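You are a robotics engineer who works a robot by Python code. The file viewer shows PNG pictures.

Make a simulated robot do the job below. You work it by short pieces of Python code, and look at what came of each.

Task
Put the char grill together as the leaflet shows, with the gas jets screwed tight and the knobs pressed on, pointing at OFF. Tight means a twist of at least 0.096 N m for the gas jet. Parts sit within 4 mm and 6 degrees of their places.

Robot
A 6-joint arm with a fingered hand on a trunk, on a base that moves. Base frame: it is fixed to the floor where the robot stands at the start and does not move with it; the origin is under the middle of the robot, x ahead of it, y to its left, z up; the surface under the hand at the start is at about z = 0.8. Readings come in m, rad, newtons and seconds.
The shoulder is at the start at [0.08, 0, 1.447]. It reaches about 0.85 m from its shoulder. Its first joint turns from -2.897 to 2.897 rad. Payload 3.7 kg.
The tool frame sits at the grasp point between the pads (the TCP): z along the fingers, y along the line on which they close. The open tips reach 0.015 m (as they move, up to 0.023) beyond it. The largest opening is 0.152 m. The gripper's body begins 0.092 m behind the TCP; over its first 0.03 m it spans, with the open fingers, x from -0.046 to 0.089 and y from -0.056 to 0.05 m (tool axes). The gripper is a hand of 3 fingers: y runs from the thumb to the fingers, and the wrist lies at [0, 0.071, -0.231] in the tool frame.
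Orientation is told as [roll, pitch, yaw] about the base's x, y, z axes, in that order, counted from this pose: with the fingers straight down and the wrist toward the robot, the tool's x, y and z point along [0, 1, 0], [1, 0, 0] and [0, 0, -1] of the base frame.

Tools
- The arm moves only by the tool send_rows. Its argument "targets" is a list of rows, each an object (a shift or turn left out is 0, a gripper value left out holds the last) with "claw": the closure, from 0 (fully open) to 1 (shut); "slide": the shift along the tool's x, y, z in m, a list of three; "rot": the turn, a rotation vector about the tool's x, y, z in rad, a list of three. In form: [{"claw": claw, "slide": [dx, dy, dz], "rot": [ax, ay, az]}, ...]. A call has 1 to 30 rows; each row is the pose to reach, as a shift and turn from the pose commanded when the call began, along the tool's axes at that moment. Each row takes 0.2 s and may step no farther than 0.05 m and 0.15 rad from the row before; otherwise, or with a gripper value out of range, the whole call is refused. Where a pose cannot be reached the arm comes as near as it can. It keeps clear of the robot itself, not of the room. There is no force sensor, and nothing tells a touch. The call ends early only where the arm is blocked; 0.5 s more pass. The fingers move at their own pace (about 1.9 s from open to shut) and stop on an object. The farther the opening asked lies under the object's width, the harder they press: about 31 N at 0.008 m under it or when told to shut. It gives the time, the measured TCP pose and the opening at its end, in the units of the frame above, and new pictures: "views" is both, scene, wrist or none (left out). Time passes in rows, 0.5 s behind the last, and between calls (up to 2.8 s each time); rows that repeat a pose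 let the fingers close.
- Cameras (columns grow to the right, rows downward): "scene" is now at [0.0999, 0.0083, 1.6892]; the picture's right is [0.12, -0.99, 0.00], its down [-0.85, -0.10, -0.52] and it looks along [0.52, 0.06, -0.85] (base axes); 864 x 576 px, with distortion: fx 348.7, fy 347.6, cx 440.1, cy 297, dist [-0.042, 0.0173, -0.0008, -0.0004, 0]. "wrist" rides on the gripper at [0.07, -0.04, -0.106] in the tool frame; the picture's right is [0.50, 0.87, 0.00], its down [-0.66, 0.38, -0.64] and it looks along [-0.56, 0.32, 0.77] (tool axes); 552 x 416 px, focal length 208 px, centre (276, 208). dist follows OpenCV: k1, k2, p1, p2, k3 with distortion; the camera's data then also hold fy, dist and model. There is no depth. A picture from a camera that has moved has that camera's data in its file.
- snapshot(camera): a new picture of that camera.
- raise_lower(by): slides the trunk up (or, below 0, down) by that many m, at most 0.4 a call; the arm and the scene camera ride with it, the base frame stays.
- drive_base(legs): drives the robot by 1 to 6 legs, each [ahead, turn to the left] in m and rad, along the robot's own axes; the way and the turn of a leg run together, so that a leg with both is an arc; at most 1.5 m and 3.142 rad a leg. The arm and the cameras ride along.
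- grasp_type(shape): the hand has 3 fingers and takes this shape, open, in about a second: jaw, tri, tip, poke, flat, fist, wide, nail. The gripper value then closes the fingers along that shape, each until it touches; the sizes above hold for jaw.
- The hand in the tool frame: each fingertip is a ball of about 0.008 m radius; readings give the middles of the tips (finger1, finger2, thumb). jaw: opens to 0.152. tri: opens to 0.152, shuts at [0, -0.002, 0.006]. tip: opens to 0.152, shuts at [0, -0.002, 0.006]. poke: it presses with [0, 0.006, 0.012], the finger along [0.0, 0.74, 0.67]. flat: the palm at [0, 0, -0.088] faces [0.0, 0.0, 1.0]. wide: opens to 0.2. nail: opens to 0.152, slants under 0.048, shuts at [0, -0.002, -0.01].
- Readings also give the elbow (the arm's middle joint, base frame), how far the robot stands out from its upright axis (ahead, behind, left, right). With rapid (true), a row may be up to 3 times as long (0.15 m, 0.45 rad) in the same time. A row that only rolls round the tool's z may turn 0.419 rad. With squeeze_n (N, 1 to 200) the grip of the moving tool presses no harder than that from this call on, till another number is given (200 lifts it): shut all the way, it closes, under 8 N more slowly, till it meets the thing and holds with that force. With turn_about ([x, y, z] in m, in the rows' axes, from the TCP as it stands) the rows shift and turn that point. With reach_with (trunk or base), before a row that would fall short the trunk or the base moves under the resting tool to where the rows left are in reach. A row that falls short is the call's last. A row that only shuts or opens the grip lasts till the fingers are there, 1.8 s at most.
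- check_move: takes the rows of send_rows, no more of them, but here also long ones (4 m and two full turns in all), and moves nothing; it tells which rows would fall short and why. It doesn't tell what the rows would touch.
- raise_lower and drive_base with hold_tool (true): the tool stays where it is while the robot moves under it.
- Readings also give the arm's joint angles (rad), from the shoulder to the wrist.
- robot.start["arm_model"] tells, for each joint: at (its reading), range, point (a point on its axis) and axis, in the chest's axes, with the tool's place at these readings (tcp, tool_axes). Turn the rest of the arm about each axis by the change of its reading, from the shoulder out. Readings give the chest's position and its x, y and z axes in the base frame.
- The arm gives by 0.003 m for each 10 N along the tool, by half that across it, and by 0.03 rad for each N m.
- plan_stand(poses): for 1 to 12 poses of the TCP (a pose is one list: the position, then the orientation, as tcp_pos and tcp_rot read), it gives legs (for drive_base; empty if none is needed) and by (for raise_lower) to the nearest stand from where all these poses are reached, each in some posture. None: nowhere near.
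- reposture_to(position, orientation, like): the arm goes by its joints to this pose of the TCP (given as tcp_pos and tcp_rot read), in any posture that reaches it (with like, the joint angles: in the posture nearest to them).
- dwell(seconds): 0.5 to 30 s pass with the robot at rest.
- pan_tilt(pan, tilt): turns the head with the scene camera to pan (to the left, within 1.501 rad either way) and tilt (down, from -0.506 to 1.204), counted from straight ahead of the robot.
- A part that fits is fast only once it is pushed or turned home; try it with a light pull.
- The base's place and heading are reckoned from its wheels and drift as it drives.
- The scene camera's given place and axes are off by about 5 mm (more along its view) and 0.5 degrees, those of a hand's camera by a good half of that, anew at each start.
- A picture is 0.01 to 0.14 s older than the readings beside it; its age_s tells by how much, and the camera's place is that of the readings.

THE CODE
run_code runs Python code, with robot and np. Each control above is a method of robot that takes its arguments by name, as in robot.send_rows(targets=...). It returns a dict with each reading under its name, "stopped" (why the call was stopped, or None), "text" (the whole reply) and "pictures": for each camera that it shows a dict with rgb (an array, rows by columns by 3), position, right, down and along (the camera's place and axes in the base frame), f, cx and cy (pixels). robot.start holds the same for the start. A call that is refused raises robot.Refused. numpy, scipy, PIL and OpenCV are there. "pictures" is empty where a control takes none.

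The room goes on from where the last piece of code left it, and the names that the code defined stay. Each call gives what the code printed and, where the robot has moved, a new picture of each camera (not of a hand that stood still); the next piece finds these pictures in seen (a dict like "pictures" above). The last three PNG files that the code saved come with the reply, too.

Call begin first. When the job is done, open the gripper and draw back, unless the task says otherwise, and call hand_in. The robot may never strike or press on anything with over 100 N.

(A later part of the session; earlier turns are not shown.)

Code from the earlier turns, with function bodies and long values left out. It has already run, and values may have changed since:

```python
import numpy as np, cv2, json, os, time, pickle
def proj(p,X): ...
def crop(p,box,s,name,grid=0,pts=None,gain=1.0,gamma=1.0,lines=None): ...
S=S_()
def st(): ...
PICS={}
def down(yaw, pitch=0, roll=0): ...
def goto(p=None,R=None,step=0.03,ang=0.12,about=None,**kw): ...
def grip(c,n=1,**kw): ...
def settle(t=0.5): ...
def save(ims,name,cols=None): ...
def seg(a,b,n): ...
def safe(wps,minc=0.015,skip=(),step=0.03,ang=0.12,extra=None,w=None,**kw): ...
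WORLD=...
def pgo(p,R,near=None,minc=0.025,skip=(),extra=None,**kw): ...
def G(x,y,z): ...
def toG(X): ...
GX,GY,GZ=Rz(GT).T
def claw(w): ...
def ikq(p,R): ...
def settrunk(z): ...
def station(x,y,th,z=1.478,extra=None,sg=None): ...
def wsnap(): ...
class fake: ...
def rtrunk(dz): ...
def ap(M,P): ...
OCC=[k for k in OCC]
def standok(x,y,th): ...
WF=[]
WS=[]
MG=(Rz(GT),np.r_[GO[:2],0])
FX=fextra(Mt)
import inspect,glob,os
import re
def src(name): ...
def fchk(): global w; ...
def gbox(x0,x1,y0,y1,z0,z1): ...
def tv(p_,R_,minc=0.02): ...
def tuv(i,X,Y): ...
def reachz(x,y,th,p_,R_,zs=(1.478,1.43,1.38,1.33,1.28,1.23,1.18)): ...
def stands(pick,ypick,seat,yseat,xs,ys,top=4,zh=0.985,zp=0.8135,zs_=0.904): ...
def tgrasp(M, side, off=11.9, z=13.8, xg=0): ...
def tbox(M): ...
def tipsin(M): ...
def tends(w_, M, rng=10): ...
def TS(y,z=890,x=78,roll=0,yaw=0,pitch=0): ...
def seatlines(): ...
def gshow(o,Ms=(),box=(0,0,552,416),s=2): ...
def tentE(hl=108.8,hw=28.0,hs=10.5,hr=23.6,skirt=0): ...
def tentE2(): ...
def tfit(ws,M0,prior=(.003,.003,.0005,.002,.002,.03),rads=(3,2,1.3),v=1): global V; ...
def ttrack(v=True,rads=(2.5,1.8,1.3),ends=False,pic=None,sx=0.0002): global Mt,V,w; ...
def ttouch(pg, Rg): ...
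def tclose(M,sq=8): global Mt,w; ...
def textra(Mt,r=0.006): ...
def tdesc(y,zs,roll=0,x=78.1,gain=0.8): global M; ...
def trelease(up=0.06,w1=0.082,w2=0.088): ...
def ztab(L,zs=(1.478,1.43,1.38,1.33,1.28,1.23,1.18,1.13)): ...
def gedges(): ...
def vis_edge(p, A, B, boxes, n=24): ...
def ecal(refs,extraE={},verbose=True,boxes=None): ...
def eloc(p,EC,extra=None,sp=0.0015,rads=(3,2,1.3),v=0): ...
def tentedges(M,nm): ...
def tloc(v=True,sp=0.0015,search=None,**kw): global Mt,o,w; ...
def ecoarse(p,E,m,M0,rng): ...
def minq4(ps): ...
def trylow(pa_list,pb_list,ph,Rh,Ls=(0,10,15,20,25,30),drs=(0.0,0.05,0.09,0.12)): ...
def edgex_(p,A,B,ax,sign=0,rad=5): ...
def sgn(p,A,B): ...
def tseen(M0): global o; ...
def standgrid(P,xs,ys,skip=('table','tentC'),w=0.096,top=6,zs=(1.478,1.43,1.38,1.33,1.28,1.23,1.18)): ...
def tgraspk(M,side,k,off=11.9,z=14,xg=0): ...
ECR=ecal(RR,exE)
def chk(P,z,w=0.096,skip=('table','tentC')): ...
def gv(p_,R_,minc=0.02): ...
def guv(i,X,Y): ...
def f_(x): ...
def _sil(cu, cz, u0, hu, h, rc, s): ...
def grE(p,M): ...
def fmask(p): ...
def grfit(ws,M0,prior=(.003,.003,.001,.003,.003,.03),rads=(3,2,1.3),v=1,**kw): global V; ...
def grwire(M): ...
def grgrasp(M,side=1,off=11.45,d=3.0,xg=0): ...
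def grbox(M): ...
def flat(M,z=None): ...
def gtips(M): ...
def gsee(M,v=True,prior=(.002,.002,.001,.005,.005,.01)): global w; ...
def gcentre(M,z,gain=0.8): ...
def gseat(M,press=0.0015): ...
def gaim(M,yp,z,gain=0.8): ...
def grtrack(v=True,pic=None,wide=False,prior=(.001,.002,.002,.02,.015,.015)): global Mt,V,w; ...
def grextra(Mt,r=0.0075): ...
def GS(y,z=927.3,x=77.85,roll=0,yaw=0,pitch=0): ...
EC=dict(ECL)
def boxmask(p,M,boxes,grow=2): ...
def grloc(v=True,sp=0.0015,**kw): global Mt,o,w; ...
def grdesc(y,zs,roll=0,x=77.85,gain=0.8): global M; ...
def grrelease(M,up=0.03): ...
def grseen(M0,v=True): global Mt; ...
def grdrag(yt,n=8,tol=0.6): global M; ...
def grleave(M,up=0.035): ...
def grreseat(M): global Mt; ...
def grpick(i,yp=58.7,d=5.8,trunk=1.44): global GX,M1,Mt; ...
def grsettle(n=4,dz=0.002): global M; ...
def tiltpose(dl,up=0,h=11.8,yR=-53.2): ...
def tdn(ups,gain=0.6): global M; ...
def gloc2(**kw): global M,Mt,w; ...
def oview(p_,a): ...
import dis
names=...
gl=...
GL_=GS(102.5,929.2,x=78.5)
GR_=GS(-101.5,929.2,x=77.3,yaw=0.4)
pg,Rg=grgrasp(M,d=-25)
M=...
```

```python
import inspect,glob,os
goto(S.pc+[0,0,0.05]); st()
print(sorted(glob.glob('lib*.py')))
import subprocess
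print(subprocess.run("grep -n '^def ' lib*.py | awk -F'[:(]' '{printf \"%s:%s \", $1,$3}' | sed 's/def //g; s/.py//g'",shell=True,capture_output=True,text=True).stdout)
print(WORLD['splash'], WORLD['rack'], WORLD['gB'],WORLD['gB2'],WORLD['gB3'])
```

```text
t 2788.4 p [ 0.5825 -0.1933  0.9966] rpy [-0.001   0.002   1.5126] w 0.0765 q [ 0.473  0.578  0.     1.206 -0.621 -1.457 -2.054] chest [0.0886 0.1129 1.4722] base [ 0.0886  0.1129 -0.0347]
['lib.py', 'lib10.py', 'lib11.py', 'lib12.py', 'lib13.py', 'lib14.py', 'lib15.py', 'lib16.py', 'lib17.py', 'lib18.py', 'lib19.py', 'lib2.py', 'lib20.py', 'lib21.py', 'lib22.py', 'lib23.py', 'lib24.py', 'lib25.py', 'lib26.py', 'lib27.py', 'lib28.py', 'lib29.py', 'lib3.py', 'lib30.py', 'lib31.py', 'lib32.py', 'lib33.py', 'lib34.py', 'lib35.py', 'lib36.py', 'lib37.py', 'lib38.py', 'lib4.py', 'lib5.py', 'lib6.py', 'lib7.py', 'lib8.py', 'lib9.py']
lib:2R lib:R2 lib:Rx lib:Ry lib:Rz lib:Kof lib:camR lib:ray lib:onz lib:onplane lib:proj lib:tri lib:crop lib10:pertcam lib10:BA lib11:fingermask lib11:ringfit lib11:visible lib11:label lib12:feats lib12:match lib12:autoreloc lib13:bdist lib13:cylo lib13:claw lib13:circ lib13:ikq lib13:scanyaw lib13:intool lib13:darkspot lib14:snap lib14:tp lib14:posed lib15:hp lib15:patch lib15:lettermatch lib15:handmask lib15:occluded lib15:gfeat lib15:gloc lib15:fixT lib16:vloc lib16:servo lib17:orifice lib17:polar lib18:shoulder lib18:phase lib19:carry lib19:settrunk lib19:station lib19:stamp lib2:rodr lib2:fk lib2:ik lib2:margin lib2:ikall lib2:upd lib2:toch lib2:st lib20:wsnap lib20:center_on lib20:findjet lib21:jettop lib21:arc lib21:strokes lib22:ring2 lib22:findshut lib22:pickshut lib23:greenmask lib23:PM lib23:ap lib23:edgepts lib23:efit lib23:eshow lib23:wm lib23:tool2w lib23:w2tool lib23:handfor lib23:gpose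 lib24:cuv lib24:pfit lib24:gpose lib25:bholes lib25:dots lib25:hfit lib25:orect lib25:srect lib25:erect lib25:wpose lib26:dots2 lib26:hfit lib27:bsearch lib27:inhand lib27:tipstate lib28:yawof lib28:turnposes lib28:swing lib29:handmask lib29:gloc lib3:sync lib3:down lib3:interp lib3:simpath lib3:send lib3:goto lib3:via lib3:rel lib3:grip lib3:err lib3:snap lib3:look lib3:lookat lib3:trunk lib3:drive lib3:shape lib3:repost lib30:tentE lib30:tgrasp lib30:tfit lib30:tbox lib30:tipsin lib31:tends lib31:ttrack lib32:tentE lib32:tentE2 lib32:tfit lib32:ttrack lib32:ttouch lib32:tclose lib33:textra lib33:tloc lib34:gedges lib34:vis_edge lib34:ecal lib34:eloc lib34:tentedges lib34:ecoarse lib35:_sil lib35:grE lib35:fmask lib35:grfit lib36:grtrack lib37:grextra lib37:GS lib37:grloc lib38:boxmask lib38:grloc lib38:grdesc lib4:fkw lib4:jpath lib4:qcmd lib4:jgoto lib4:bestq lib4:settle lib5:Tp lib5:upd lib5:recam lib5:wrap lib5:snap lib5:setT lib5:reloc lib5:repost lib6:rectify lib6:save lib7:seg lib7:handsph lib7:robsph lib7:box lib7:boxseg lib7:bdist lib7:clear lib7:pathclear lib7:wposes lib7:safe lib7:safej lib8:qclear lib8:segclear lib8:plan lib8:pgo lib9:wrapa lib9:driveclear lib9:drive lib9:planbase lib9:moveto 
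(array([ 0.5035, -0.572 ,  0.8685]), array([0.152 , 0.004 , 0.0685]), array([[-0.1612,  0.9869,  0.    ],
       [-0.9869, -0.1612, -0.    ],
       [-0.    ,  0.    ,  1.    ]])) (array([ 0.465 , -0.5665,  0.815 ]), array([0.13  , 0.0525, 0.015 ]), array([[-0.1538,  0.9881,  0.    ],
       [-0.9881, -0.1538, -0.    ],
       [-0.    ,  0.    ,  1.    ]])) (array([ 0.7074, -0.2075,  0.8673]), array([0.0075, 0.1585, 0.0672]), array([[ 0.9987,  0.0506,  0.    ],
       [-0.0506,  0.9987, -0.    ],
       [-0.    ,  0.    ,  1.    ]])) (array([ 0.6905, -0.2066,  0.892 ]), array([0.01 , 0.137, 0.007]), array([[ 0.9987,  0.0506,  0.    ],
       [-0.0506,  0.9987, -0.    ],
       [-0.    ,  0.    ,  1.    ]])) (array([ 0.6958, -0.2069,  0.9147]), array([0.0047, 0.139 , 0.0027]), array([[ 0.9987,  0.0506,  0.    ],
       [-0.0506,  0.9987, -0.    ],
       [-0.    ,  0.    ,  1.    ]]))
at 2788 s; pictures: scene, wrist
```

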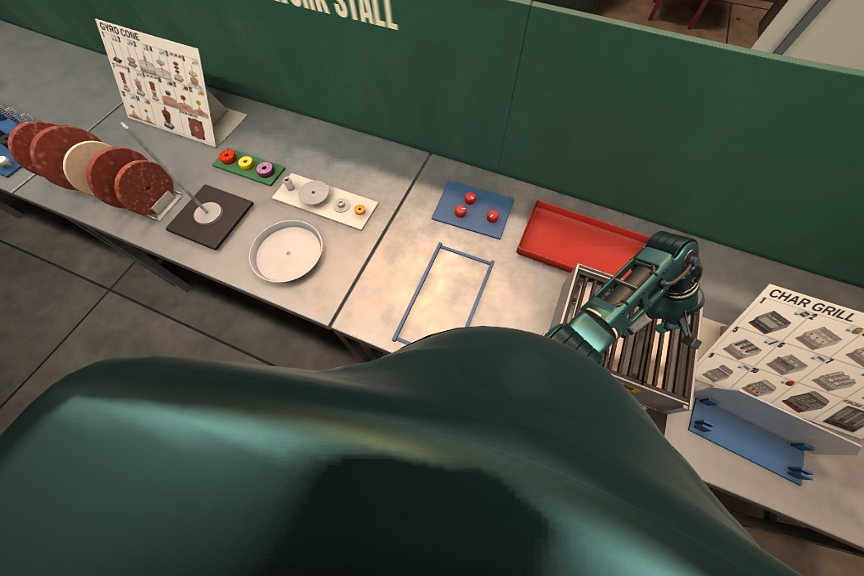

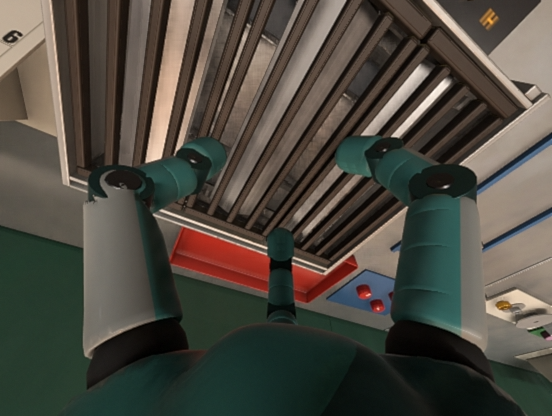

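```python
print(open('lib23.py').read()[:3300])
print([k for k in PICS if k[0] in 'Lf'])
print(len(WF),len(WS))
save([PICS[k]['rgb'] for k in ['f0','f1','f2','f3','f4','f5']],'a.png',3)
save([w['rgb'] for w in WS][:6],'b.png',3)
```

```text
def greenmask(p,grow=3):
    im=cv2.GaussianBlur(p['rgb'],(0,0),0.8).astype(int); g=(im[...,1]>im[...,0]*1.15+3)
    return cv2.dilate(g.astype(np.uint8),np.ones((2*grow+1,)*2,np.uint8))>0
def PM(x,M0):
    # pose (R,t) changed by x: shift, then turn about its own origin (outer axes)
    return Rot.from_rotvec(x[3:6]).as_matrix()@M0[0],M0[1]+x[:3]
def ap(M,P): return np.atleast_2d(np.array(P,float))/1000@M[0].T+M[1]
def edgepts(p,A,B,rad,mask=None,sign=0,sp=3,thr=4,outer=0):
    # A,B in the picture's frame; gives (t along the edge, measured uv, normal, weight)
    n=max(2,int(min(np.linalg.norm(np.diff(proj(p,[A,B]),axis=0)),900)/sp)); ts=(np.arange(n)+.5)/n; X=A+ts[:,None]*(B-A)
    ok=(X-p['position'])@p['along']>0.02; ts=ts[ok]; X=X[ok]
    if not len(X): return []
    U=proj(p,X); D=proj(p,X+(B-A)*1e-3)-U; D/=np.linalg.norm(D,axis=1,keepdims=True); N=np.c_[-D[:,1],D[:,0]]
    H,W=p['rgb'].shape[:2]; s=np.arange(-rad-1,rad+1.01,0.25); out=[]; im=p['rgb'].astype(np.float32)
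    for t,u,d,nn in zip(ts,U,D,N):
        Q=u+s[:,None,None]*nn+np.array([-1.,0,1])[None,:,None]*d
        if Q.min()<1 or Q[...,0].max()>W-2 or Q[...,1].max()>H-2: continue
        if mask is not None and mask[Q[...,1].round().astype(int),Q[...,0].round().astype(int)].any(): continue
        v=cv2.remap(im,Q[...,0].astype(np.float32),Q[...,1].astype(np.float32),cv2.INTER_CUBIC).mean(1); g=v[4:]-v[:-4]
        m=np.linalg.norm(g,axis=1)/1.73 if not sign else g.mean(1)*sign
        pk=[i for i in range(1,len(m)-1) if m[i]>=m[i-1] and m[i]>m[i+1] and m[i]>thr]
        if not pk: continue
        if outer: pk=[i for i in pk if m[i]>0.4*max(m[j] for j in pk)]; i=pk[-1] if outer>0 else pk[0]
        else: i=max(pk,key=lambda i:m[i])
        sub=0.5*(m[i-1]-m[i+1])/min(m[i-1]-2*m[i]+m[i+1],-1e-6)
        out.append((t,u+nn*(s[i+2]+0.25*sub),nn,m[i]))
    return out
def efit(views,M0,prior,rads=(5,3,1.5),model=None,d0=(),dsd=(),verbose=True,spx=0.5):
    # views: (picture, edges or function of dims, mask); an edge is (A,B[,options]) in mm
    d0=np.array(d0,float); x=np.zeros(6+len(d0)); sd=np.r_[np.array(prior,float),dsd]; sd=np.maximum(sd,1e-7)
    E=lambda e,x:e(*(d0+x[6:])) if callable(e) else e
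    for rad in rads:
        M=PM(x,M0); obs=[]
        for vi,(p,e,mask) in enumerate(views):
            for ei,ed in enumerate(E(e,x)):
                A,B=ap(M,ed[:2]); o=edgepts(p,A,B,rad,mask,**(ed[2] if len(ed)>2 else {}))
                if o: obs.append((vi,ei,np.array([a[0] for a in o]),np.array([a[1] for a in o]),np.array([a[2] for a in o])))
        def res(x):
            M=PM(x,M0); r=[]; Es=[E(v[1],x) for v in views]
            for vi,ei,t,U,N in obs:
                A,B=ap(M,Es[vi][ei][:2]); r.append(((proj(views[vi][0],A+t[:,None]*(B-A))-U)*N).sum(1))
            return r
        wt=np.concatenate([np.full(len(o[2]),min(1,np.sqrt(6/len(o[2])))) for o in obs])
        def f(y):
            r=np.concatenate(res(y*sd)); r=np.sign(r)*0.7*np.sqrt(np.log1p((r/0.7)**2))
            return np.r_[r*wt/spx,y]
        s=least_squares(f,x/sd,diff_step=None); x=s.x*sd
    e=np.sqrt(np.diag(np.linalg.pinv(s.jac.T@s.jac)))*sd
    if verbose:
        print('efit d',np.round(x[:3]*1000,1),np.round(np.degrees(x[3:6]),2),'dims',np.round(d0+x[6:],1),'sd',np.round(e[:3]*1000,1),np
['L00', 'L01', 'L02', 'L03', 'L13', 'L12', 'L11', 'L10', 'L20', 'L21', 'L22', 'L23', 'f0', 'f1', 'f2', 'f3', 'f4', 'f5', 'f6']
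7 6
at 2788 s; pictures: a.png, b.png
```

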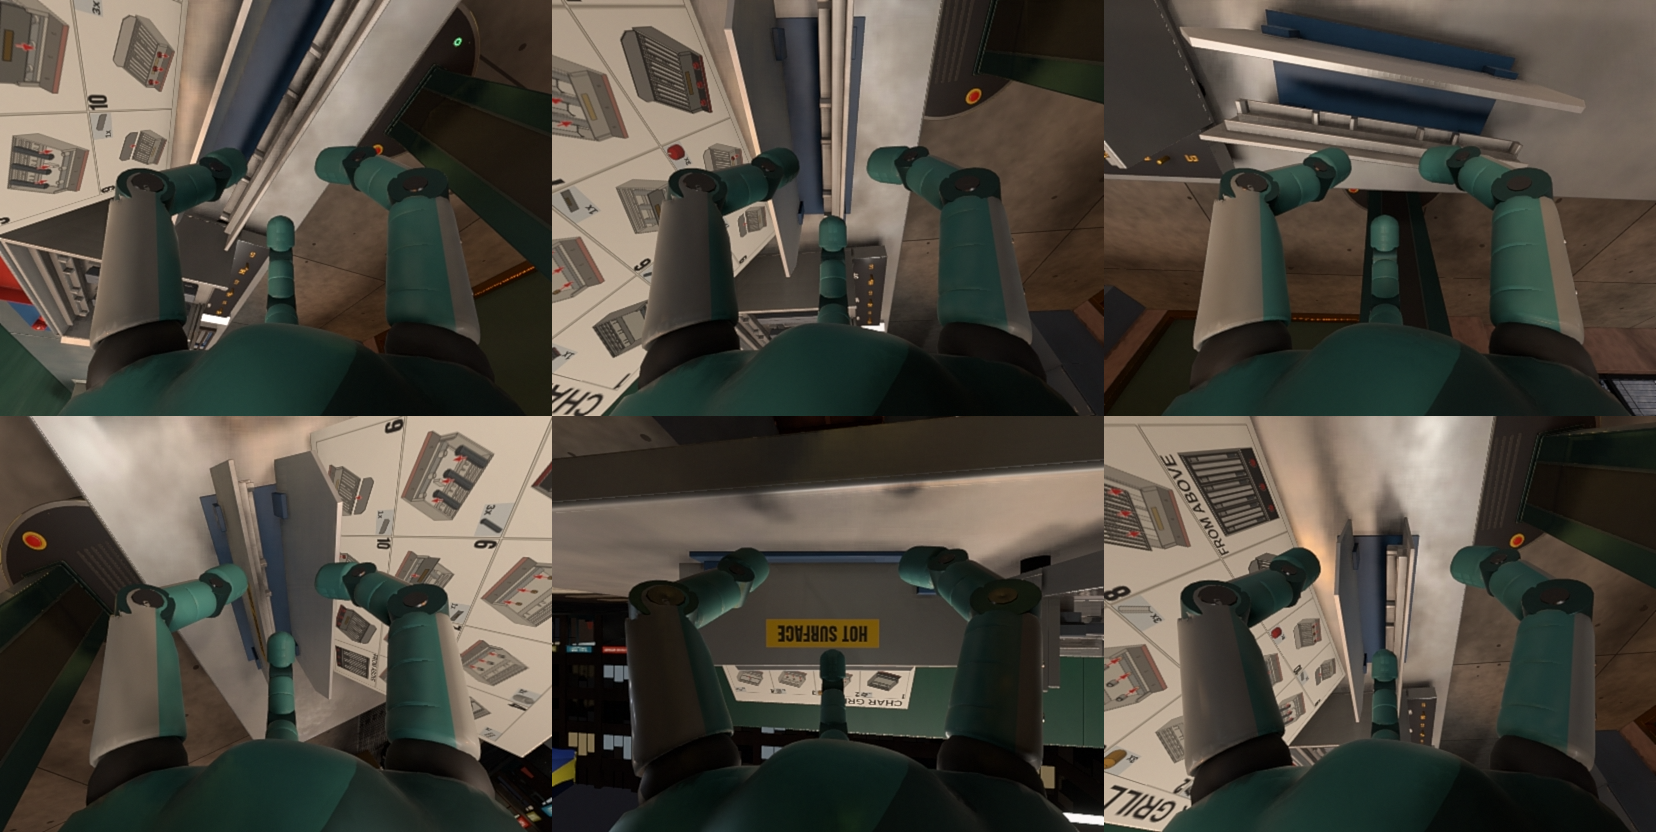

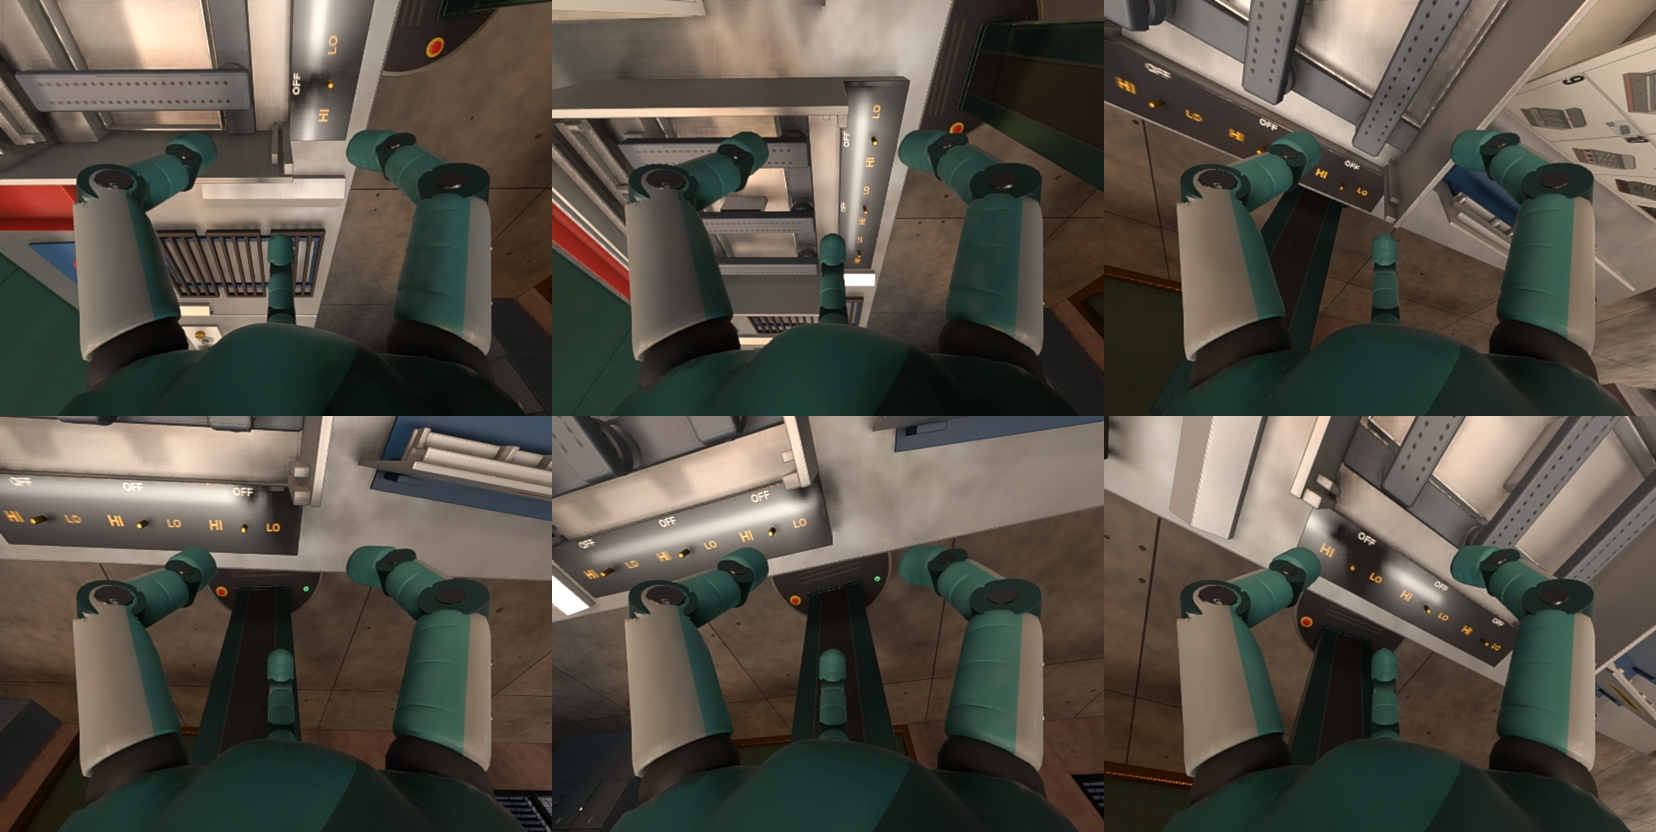

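```python
save([PICS[k]['rgb'] for k in ['L20','L21','L22','L23']],'a.png',2)
print(sorted(glob.glob('*.png'))[:80])
```

```text
['a.png', 'b.png', 'c.png', 'd.png']
at 2788 s; pictures: a.png
```

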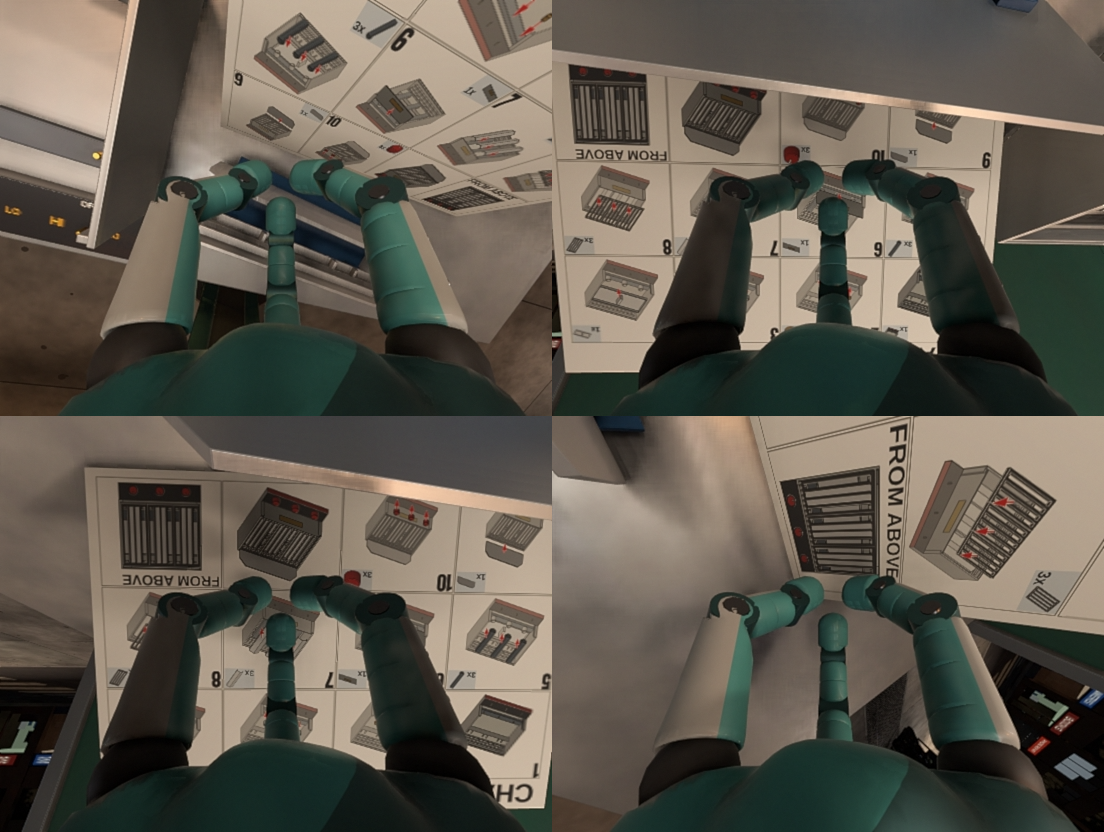

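```python
a=np.rot90(crop(PICS['L22'],(330,60,552,180),6,None),2); b=np.rot90(crop(PICS['L22'],(110,55,332,175),6,None),2)
save([a,b],'a.png',1)
a=np.rot90(crop(PICS['f1'],(50,10,180,140),6,None),-1); b=np.rot90(crop(PICS['f0'],(70,0,200,130),6,None),-1)
save([a,b],'b.png',2)
```

```text
at 2788 s; pictures: a.png, b.png
```

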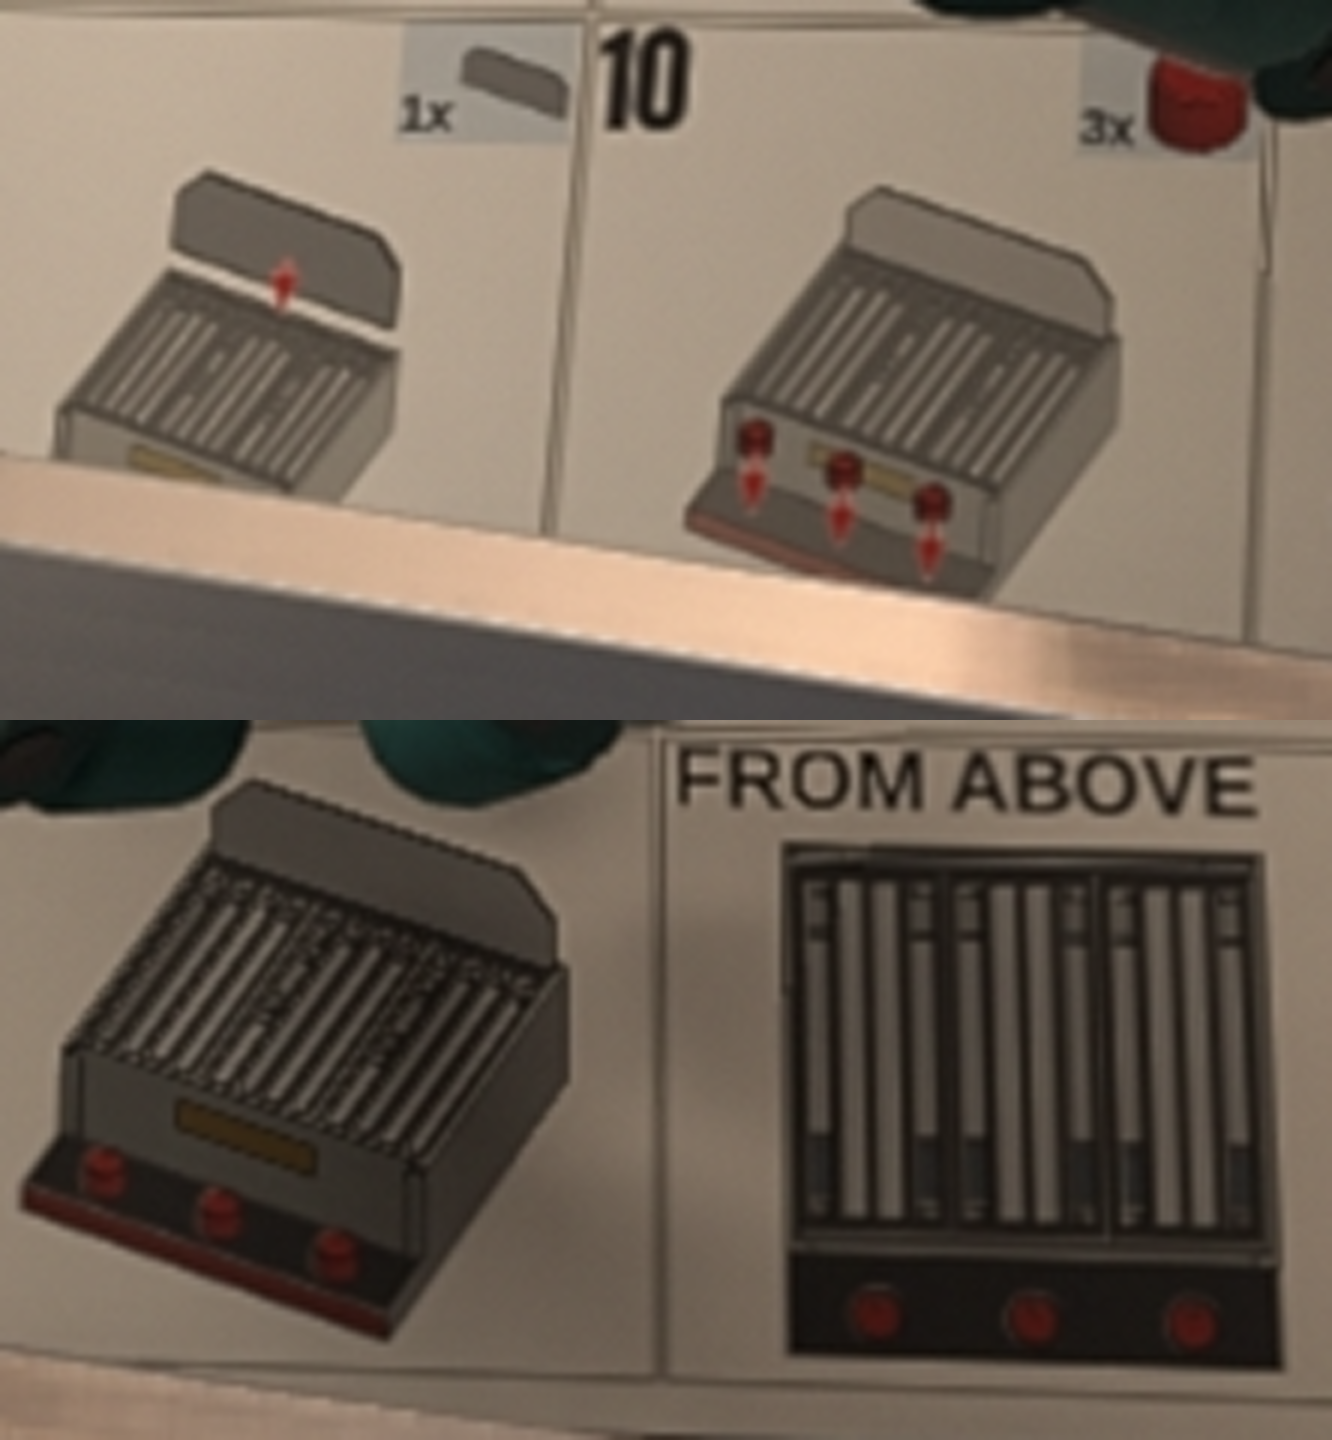

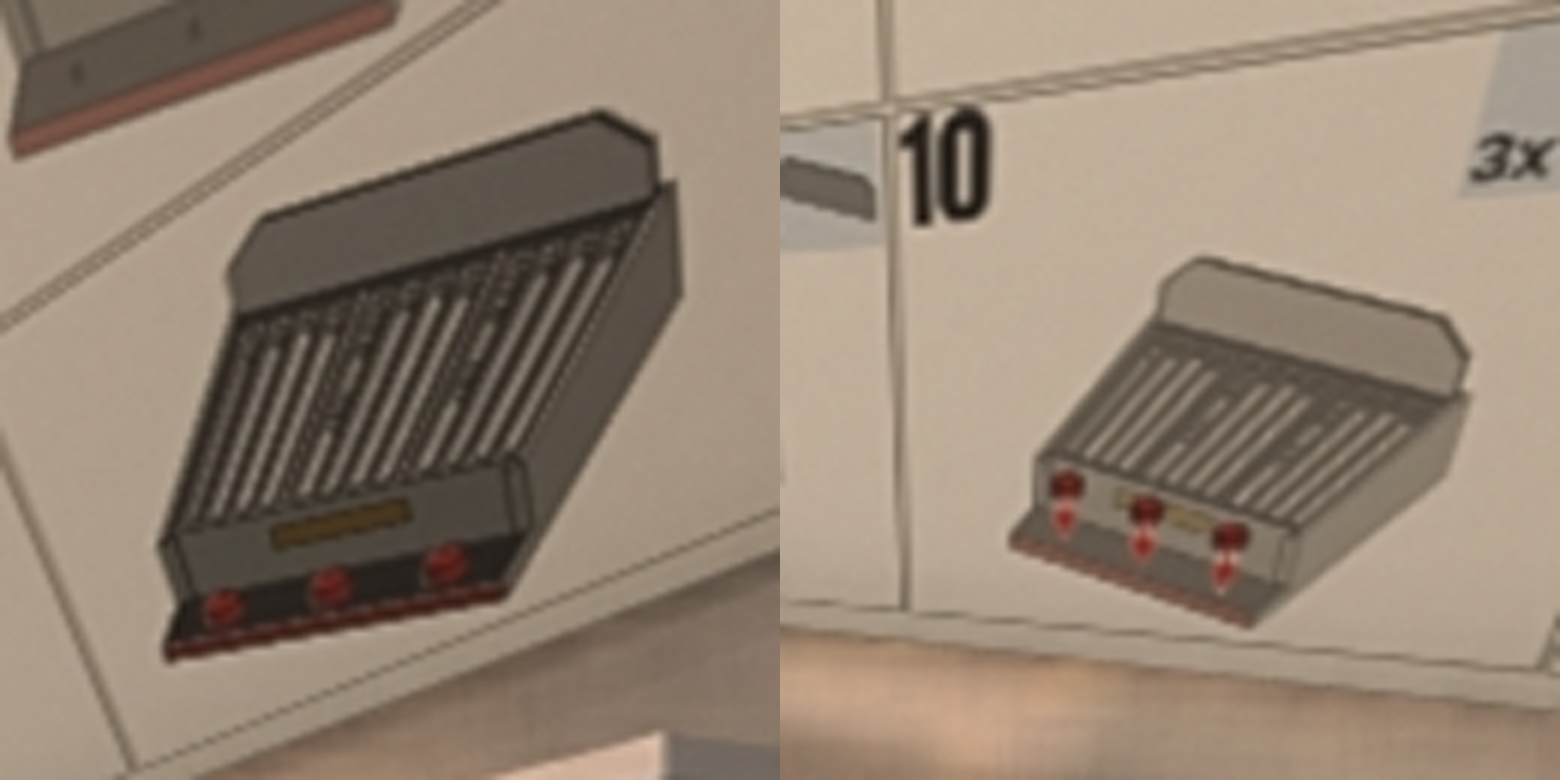

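```python
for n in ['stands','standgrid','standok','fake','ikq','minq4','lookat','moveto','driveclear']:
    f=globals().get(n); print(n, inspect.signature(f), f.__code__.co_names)
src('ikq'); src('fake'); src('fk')
print(FX if 'FX' in globals() else None)
```

```text
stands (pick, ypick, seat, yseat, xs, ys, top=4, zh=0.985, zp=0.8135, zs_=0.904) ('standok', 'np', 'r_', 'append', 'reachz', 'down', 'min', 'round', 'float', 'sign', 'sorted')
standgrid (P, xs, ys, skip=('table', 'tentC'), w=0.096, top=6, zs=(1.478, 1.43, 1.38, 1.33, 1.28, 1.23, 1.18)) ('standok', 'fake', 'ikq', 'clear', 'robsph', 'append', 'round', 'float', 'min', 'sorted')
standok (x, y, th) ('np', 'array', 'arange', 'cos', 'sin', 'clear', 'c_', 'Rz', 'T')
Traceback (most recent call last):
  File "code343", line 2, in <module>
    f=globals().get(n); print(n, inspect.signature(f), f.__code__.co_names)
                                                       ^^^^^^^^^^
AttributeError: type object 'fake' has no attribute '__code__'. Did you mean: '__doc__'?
at 2788 s; pictures: none, as the robot has not moved
```

```python
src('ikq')
pk=np.array([0.497,-0.572,0.933]); sl=G(0.205,0,1.075); sl2=G(0.205,0,1.02)
for b in [(0.046,-0.643),(0.06,-0.5),(0.1,-0.45),(0.15,-0.45),(0.15,-0.55),(0.1,-0.35),(0.2,-0.45)]:
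    print(b,'ok',standok(b[0],b[1],-0.05))
    for z in (1.478,1.43,1.38):
        with fake(b[0],b[1],-0.05,z):
            out=[]
            for yaw0 in (180,0):
                for p,dy in ((pk,-9),(pk+[0,0,0.15],-9),(sl,-3),(sl2,-3)):
                    q,m=ikq(p,down(yaw0+dy)); out.append(None if q is None else (round(float(m),2),round(float(q[3]),2),round(float(q[6]),1)))
            print('   ',z,out)
```

```text
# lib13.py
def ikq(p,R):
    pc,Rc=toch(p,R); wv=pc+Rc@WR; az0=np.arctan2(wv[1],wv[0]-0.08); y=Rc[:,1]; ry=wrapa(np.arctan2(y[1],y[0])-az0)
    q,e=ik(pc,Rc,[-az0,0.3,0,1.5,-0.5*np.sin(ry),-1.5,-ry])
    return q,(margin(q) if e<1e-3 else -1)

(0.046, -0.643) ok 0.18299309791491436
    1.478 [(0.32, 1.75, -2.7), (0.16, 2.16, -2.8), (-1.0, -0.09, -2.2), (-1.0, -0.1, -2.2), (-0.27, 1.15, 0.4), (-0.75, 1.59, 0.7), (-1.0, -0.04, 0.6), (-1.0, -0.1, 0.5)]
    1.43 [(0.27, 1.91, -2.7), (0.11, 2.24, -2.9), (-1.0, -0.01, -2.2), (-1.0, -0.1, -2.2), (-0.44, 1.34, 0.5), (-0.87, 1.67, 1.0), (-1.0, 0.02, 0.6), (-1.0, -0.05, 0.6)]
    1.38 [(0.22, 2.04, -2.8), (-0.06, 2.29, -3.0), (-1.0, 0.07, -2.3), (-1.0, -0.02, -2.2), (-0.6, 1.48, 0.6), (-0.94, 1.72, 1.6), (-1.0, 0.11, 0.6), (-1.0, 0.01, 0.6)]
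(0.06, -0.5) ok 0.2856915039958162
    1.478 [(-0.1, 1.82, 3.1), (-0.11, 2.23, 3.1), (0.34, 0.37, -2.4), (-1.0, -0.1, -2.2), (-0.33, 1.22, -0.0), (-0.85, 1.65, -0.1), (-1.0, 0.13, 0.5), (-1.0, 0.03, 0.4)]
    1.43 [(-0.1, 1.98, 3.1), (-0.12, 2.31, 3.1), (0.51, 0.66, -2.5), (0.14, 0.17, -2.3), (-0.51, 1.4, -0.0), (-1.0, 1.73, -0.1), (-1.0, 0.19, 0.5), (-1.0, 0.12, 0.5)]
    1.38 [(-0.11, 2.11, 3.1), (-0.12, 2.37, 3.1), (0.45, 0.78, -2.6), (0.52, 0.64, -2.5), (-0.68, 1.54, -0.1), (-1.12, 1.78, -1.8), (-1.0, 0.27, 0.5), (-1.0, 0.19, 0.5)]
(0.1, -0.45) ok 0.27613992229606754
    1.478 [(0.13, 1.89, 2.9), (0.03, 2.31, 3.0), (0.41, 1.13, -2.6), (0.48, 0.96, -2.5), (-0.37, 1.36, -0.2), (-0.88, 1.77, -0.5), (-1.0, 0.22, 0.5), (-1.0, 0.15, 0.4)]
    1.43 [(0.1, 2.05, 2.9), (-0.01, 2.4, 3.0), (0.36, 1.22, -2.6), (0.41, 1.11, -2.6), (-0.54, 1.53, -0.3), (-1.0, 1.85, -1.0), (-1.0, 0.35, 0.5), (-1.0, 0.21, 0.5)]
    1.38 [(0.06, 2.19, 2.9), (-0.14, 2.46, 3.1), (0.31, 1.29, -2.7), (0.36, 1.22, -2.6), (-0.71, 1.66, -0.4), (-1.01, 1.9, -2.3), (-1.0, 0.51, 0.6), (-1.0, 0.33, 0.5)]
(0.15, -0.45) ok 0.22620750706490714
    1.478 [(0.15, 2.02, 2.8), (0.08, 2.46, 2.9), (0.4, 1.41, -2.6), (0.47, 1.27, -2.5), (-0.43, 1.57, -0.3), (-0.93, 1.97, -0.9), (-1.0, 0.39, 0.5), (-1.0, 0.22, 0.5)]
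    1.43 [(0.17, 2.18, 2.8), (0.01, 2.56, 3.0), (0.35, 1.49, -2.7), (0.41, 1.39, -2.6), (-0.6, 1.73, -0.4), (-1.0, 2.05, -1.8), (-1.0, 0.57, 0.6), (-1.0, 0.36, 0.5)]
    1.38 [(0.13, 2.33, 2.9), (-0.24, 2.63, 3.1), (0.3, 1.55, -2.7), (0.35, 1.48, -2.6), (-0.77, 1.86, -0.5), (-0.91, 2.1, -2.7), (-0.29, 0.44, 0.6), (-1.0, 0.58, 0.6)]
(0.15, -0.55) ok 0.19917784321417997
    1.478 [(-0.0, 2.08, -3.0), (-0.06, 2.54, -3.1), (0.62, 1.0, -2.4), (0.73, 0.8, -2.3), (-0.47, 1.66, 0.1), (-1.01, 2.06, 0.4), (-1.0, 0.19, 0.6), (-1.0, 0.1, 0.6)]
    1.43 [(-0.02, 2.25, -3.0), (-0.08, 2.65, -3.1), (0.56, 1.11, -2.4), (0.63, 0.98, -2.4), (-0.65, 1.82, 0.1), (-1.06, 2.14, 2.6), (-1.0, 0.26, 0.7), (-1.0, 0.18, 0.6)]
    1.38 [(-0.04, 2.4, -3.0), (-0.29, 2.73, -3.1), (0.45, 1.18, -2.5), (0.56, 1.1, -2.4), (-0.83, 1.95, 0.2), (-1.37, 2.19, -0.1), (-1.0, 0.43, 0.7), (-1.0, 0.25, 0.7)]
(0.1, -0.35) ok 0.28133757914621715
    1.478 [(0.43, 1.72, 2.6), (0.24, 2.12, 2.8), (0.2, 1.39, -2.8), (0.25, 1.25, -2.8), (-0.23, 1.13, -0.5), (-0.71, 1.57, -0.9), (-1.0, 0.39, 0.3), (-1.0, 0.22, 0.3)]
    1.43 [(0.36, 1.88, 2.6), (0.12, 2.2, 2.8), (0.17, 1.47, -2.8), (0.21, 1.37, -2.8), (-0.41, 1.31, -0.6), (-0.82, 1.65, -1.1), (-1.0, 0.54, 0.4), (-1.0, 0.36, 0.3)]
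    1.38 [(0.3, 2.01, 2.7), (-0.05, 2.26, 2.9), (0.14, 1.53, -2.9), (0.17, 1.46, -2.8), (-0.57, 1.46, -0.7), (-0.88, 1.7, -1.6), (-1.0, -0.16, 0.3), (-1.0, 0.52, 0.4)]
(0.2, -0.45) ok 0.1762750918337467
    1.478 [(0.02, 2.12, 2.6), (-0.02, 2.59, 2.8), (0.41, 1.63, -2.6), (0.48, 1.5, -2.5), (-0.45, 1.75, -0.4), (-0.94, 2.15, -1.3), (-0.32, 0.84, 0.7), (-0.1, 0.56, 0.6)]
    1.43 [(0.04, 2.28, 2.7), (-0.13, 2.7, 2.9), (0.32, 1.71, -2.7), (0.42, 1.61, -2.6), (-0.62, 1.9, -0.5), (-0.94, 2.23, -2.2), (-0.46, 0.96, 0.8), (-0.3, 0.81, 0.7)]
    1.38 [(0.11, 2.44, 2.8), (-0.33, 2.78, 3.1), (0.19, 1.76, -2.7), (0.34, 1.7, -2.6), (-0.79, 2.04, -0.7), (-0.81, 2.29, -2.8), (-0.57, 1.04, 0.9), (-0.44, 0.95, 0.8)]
at 2788 s; pictures: none, as the robot has not moved
```

```python
res=[]
for bx in (0.09,0.11,0.13,0.15,0.17,0.19,0.21):
    for by in (-0.6,-0.62,-0.64,-0.66,-0.68,-0.7):
        for z1,z2 in ((1.478,1.478),(1.478,1.43),(1.478,1.38)):
            out=[]
            with fake(bx,by,-0.05,z1):
                for p in (pk,pk+[0,0,0.05]): out.append(ikq(p,down(171)))
            with fake(bx,by,-0.05,z2):
                for p in (sl,sl2-[0,0,0.0]): out.append(ikq(p,down(177)))
            if all(q[6]<0 for q,m in out):
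                res.append((round(min(min(m for q,m in out),min(q[3] for q,m in out)-0.35),2),bx,by,z2,[(round(float(m),2),round(float(q[3]),2),round(float(q[6]),1)) for q,m in out]))
for r in sorted(res,reverse=True)[:12]: print(r)
print([ (bx,round(standok(bx,-0.66,-0.05),3)) for bx in (0.1,0.15,0.2)])
```

```text
(np.float64(0.14), 0.13, -0.6, 1.38, [(0.14, 2.03, -2.8), (0.17, 2.19, -2.8), (0.65, 0.71, -2.4), (0.52, 0.56, -2.3)])
(np.float64(0.09), 0.15, -0.62, 1.38, [(0.09, 2.06, -2.6), (0.12, 2.23, -2.7), (0.63, 0.72, -2.3), (0.53, 0.56, -2.2)])
(np.float64(0.08), 0.15, -0.6, 1.43, [(0.08, 2.07, -2.7), (0.11, 2.24, -2.8), (0.68, 0.79, -2.3), (0.54, 0.58, -2.2)])
(np.float64(0.08), 0.15, -0.6, 1.38, [(0.08, 2.07, -2.7), (0.11, 2.24, -2.8), (0.56, 0.89, -2.4), (0.7, 0.78, -2.3)])
(np.float64(0.06), 0.17, -0.64, 1.38, [(0.06, 2.09, -2.5), (0.09, 2.26, -2.6), (0.62, 0.7, -2.3), (0.5, 0.54, -2.2)])
(np.float64(0.04), 0.19, -0.66, 1.38, [(0.04, 2.1, -2.4), (0.06, 2.28, -2.5), (0.61, 0.66, -2.2), (0.44, 0.48, -2.1)])
(np.float64(0.04), 0.17, -0.62, 1.43, [(0.04, 2.1, -2.6), (0.07, 2.28, -2.7), (0.66, 0.78, -2.3), (0.53, 0.57, -2.1)])
(np.float64(0.04), 0.17, -0.62, 1.38, [(0.04, 2.1, -2.6), (0.07, 2.28, -2.7), (0.54, 0.88, -2.3), (0.68, 0.77, -2.3)])
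(np.float64(0.02), 0.17, -0.6, 1.478, [(0.02, 2.12, -2.7), (0.05, 2.29, -2.8), (0.74, 0.81, -2.2), (0.48, 0.51, -2.1)])
(np.float64(0.02), 0.17, -0.6, 1.43, [(0.02, 2.12, -2.7), (0.05, 2.29, -2.8), (0.6, 0.94, -2.3), (0.75, 0.78, -2.2)])
(np.float64(0.02), 0.17, -0.6, 1.38, [(0.02, 2.12, -2.7), (0.05, 2.29, -2.8), (0.49, 1.02, -2.4), (0.62, 0.93, -2.3)])
(np.float64(0.01), 0.19, -0.64, 1.43, [(0.01, 2.13, -2.5), (0.03, 2.3, -2.5), (0.65, 0.76, -2.2), (0.49, 0.53, -2.1)])
[(0.1, np.float64(0.135)), (0.15, np.float64(0.103)), (0.2, np.float64(0.078))]
at 2788 s; pictures: none, as the robot has not moved
```

```python
safe([(S.pc+[0,0,0.05],None)],minc=0.01)
station(0.125,-0.605,-0.05,sg=-1)
print(S.base)
```

```text
[[0.0, -1.483], [0.719, 0.0], [0.0, 1.468]] (np.float64(0.09967774655428359), 'table')
reloc: 1153 of 1393, median 0.43 px, base shift [-33.2   2.2] turn -0.0031
t 2809.8 p [ 0.4625 -0.2105  1.2718] rpy [-0.911   0.232  -2.9925] w 0.0765 q [-0.888  0.304  0.     2.454  0.007 -1.503 -2.203] chest [ 0.1299 -0.5982  1.4786] base [ 0.1299 -0.5982 -0.0587]
[ 0.1299 -0.5982 -0.0587]
at 2810 s; pictures: scene, wrist
```

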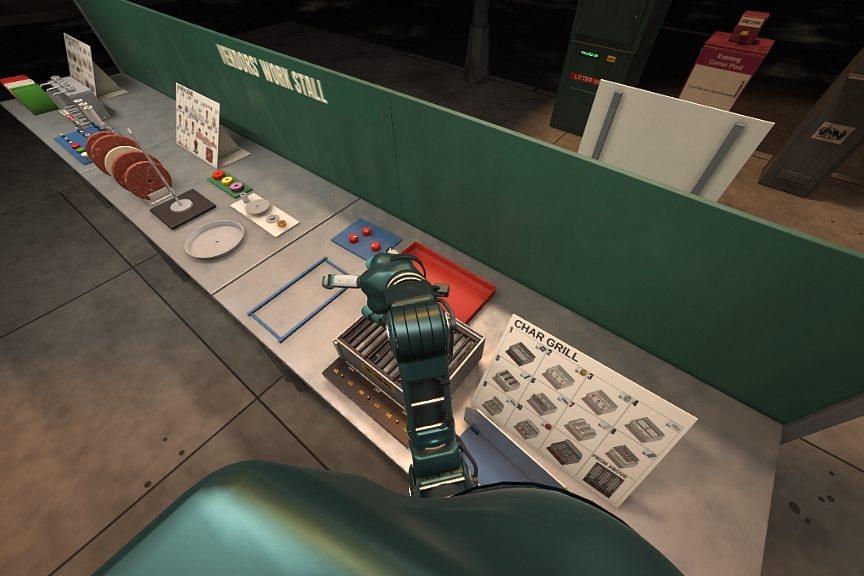

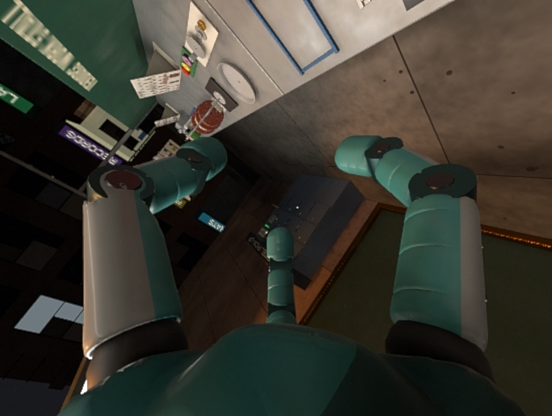

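```python
pgo(G(0.17,0,1.12),down(177))
settrunk(1.38)
WR_=[]
goto(G(0.205,0,1.075),down(177.1)); settle(); st(); WR_.append(wsnap())
safe([(G(0.205,0,1.02),None)]); settle(); WR_.append(wsnap())
safe([(G(0.17,-0.1,0.975),None)]); settle(); WR_.append(wsnap())
safe([(G(0.165,-0.02,0.975),None)]); settle(); WR_.append(wsnap()); st()
save([w['rgb'] for w in WR_],'a.png',2)
```

```text
t 2816.5 p [ 0.7042 -0.2061  1.0745] rpy [0.006  0.     3.0905] w 0.0765 q [-0.813  1.115  0.     0.752 -0.496 -1.37  -2.365] chest [ 0.1286 -0.598   1.3809] base [ 0.1286 -0.598  -0.0587]
t 2821.3 p [ 0.6642 -0.2274  0.9747] rpy [0.003  0.005  3.0905] w 0.0765 q [-0.838  0.834  0.     0.976 -0.513 -1.326 -2.313] chest [ 0.1287 -0.5973  1.382 ] base [ 0.1287 -0.5973 -0.0587]
at 2821 s; pictures: scene, wrist, a.png
```

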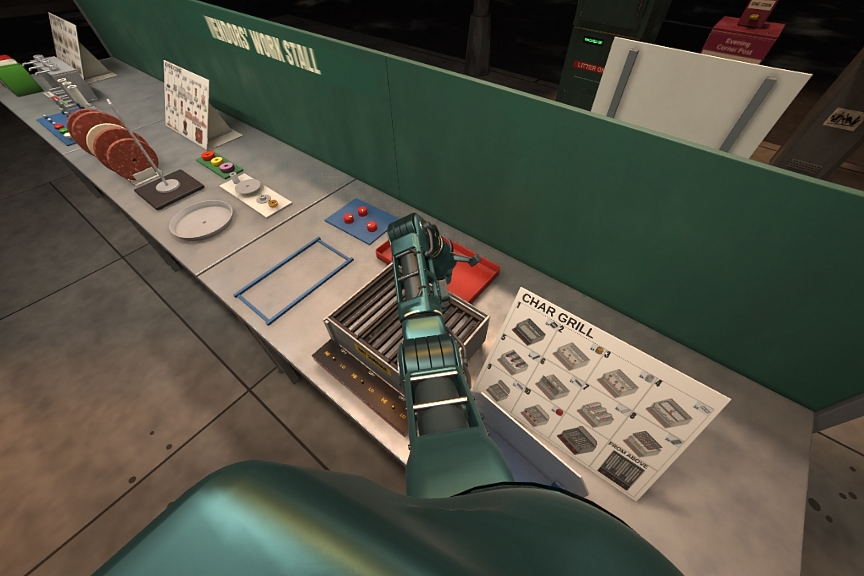

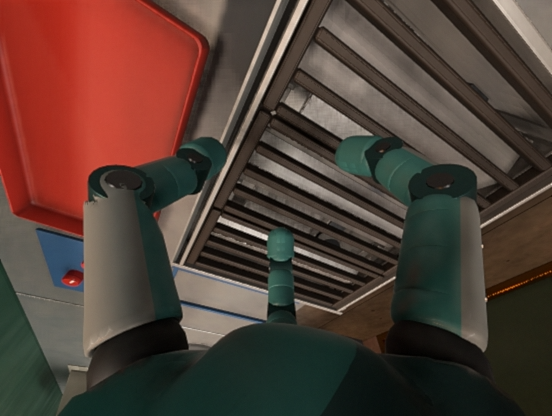

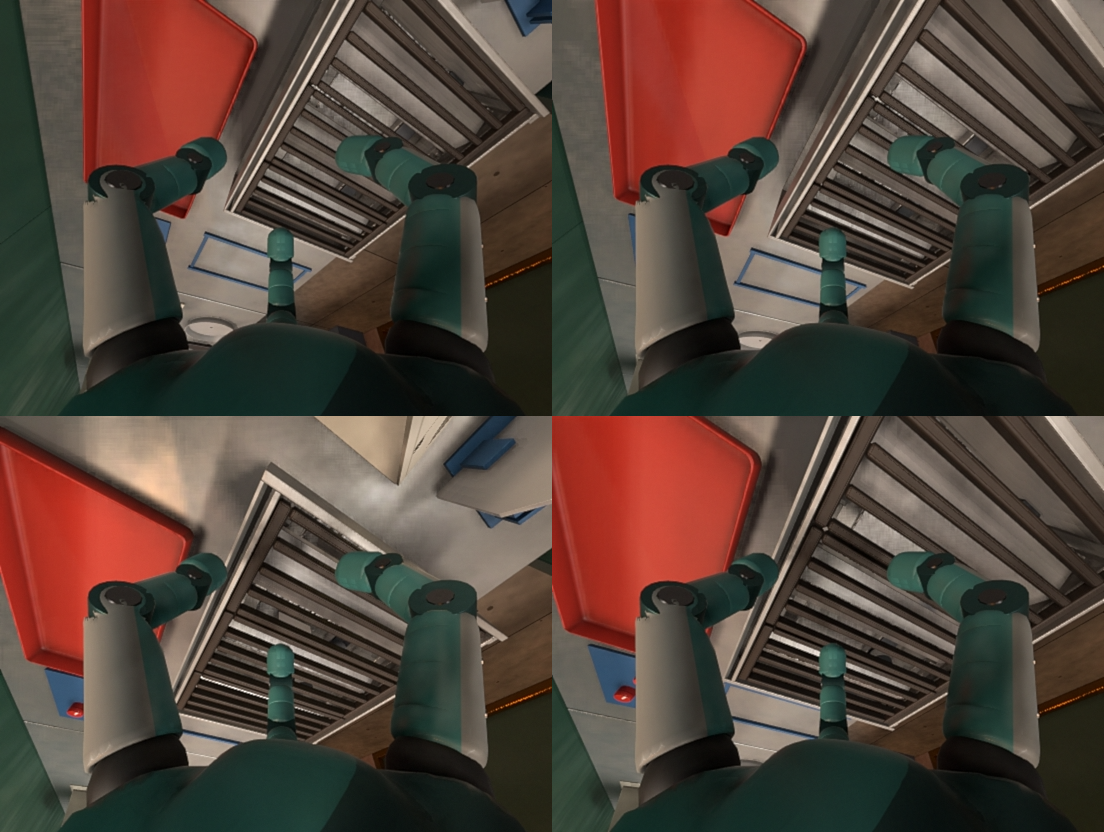

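```python
print({k:(np.round(v[0],1),np.round(v[1],1),v[2]) for k,v in EC.items()}); print({k:(np.round(v[0],1),np.round(v[1],1),v[2]) for k,v in ECR.items()}); print(OCC)
E0=gedges()
def gl(p,keys=('rbw','rbw2','rbw3','rbw4','L1','L2','R1','R2','fp1','fp2')): return [proj(p,seg(*ap(MG,E0[k][:2]),12)) for k in keys]
save([crop(WR_[2],(230,35,330,135),7,None,gamma=0.8),crop(WR_[2],(230,35,330,135),7,None,gamma=0.8,lines=gl(WR_[2])),crop(WR_[3],(220,10,320,110),7,None,gamma=0.8),crop(WR_[3],(160,190,260,290),7,None,gamma=0.8)],'a.png',2)
```

```text
{'rtl': (array([ 176.1, -138. ,  890. ]), array([176.1, 138. , 890. ]), 1), 'rgl': (array([ 188. , -138. ,  917.5]), array([188. , 138. , 917.5]), 1), 'rbw2': (array([ 200.3, -150. ,  934.5]), array([200.3, 150. , 934.5]), -1), 'ftl': (array([ -21.6, -138. ,  890.5]), array([-21.6, 138. , 890.5]), -1), 'fgl': (array([ -32.9, -138. ,  916.6]), array([-32.9, 138. , 916.6]), -1), 'L1': (array([-42. , 153. , 934.5]), array([197. , 153. , 934.5]), -1), 'gtM0': (array([-26.2,  27.2, 902.3]), array([181.8,  25.7, 900.6]), 1), 'fpL': (array([ -41.6, -151. ,  933.6]), array([-41.6, 151. , 933.6]), -1), 'post': (array([-36.1, 144.5, 912. ]), array([-36.1, 152. , 912. ]), -1), 'R1': (array([ -42. , -153.5,  934.5]), array([ 197. , -153.5,  934.5]), 1), 'gtM1': (array([-26.6, -27.8, 901.5]), array([181.4, -29.3, 899.7]), -1)}
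{'rtl': (array([ 178., -138.,  890.]), array([178., 138., 890.]), 1), 'rgl': (array([ 189.1, -138. ,  917.5]), array([189.1, 138. , 917.5]), 1), 'rbw': (array([ 197.8, -150. ,  934.5]), array([197.8, 150. , 934.5]), 1), 'ftl': (array([ -20.2, -138. ,  890.5]), array([-20.2, 138. , 890.5]), -1), 'fgl': (array([ -33.4, -138. ,  916.6]), array([-33.4, 138. , 916.6]), -1), 'fp1': (array([ -41.1, -150. ,  933.6]), array([-41.1, 150. , 933.6]), -1), 'fp2': (array([ -45.8, -150. ,  933.6]), array([-45.8, 150. , 933.6]), 1), 'R1': (array([ -42. , -153.5,  934.5]), array([ 197. , -153.5,  934.5]), 1), 'R2': (array([ -42. , -159.1,  934.5]), array([ 197. , -159.1,  934.5]), -1), 'gtM1': (array([-26.6, -27.8, 901.5]), array([181.4, -29.3, 899.7]), -1), 'ng': (array([ 189.1, -139. ,  917.5]), array([189.1, -90. , 917.5]), 1)}
['gL', 'gR', 'gB', 'gpL', 'gpR', 'gqL', 'gqR', 'gfront', 'gbM', 'gbL', 'gbR', 'gtM', 'gtL', 'gtR']
at 2821 s; pictures: a.png
```

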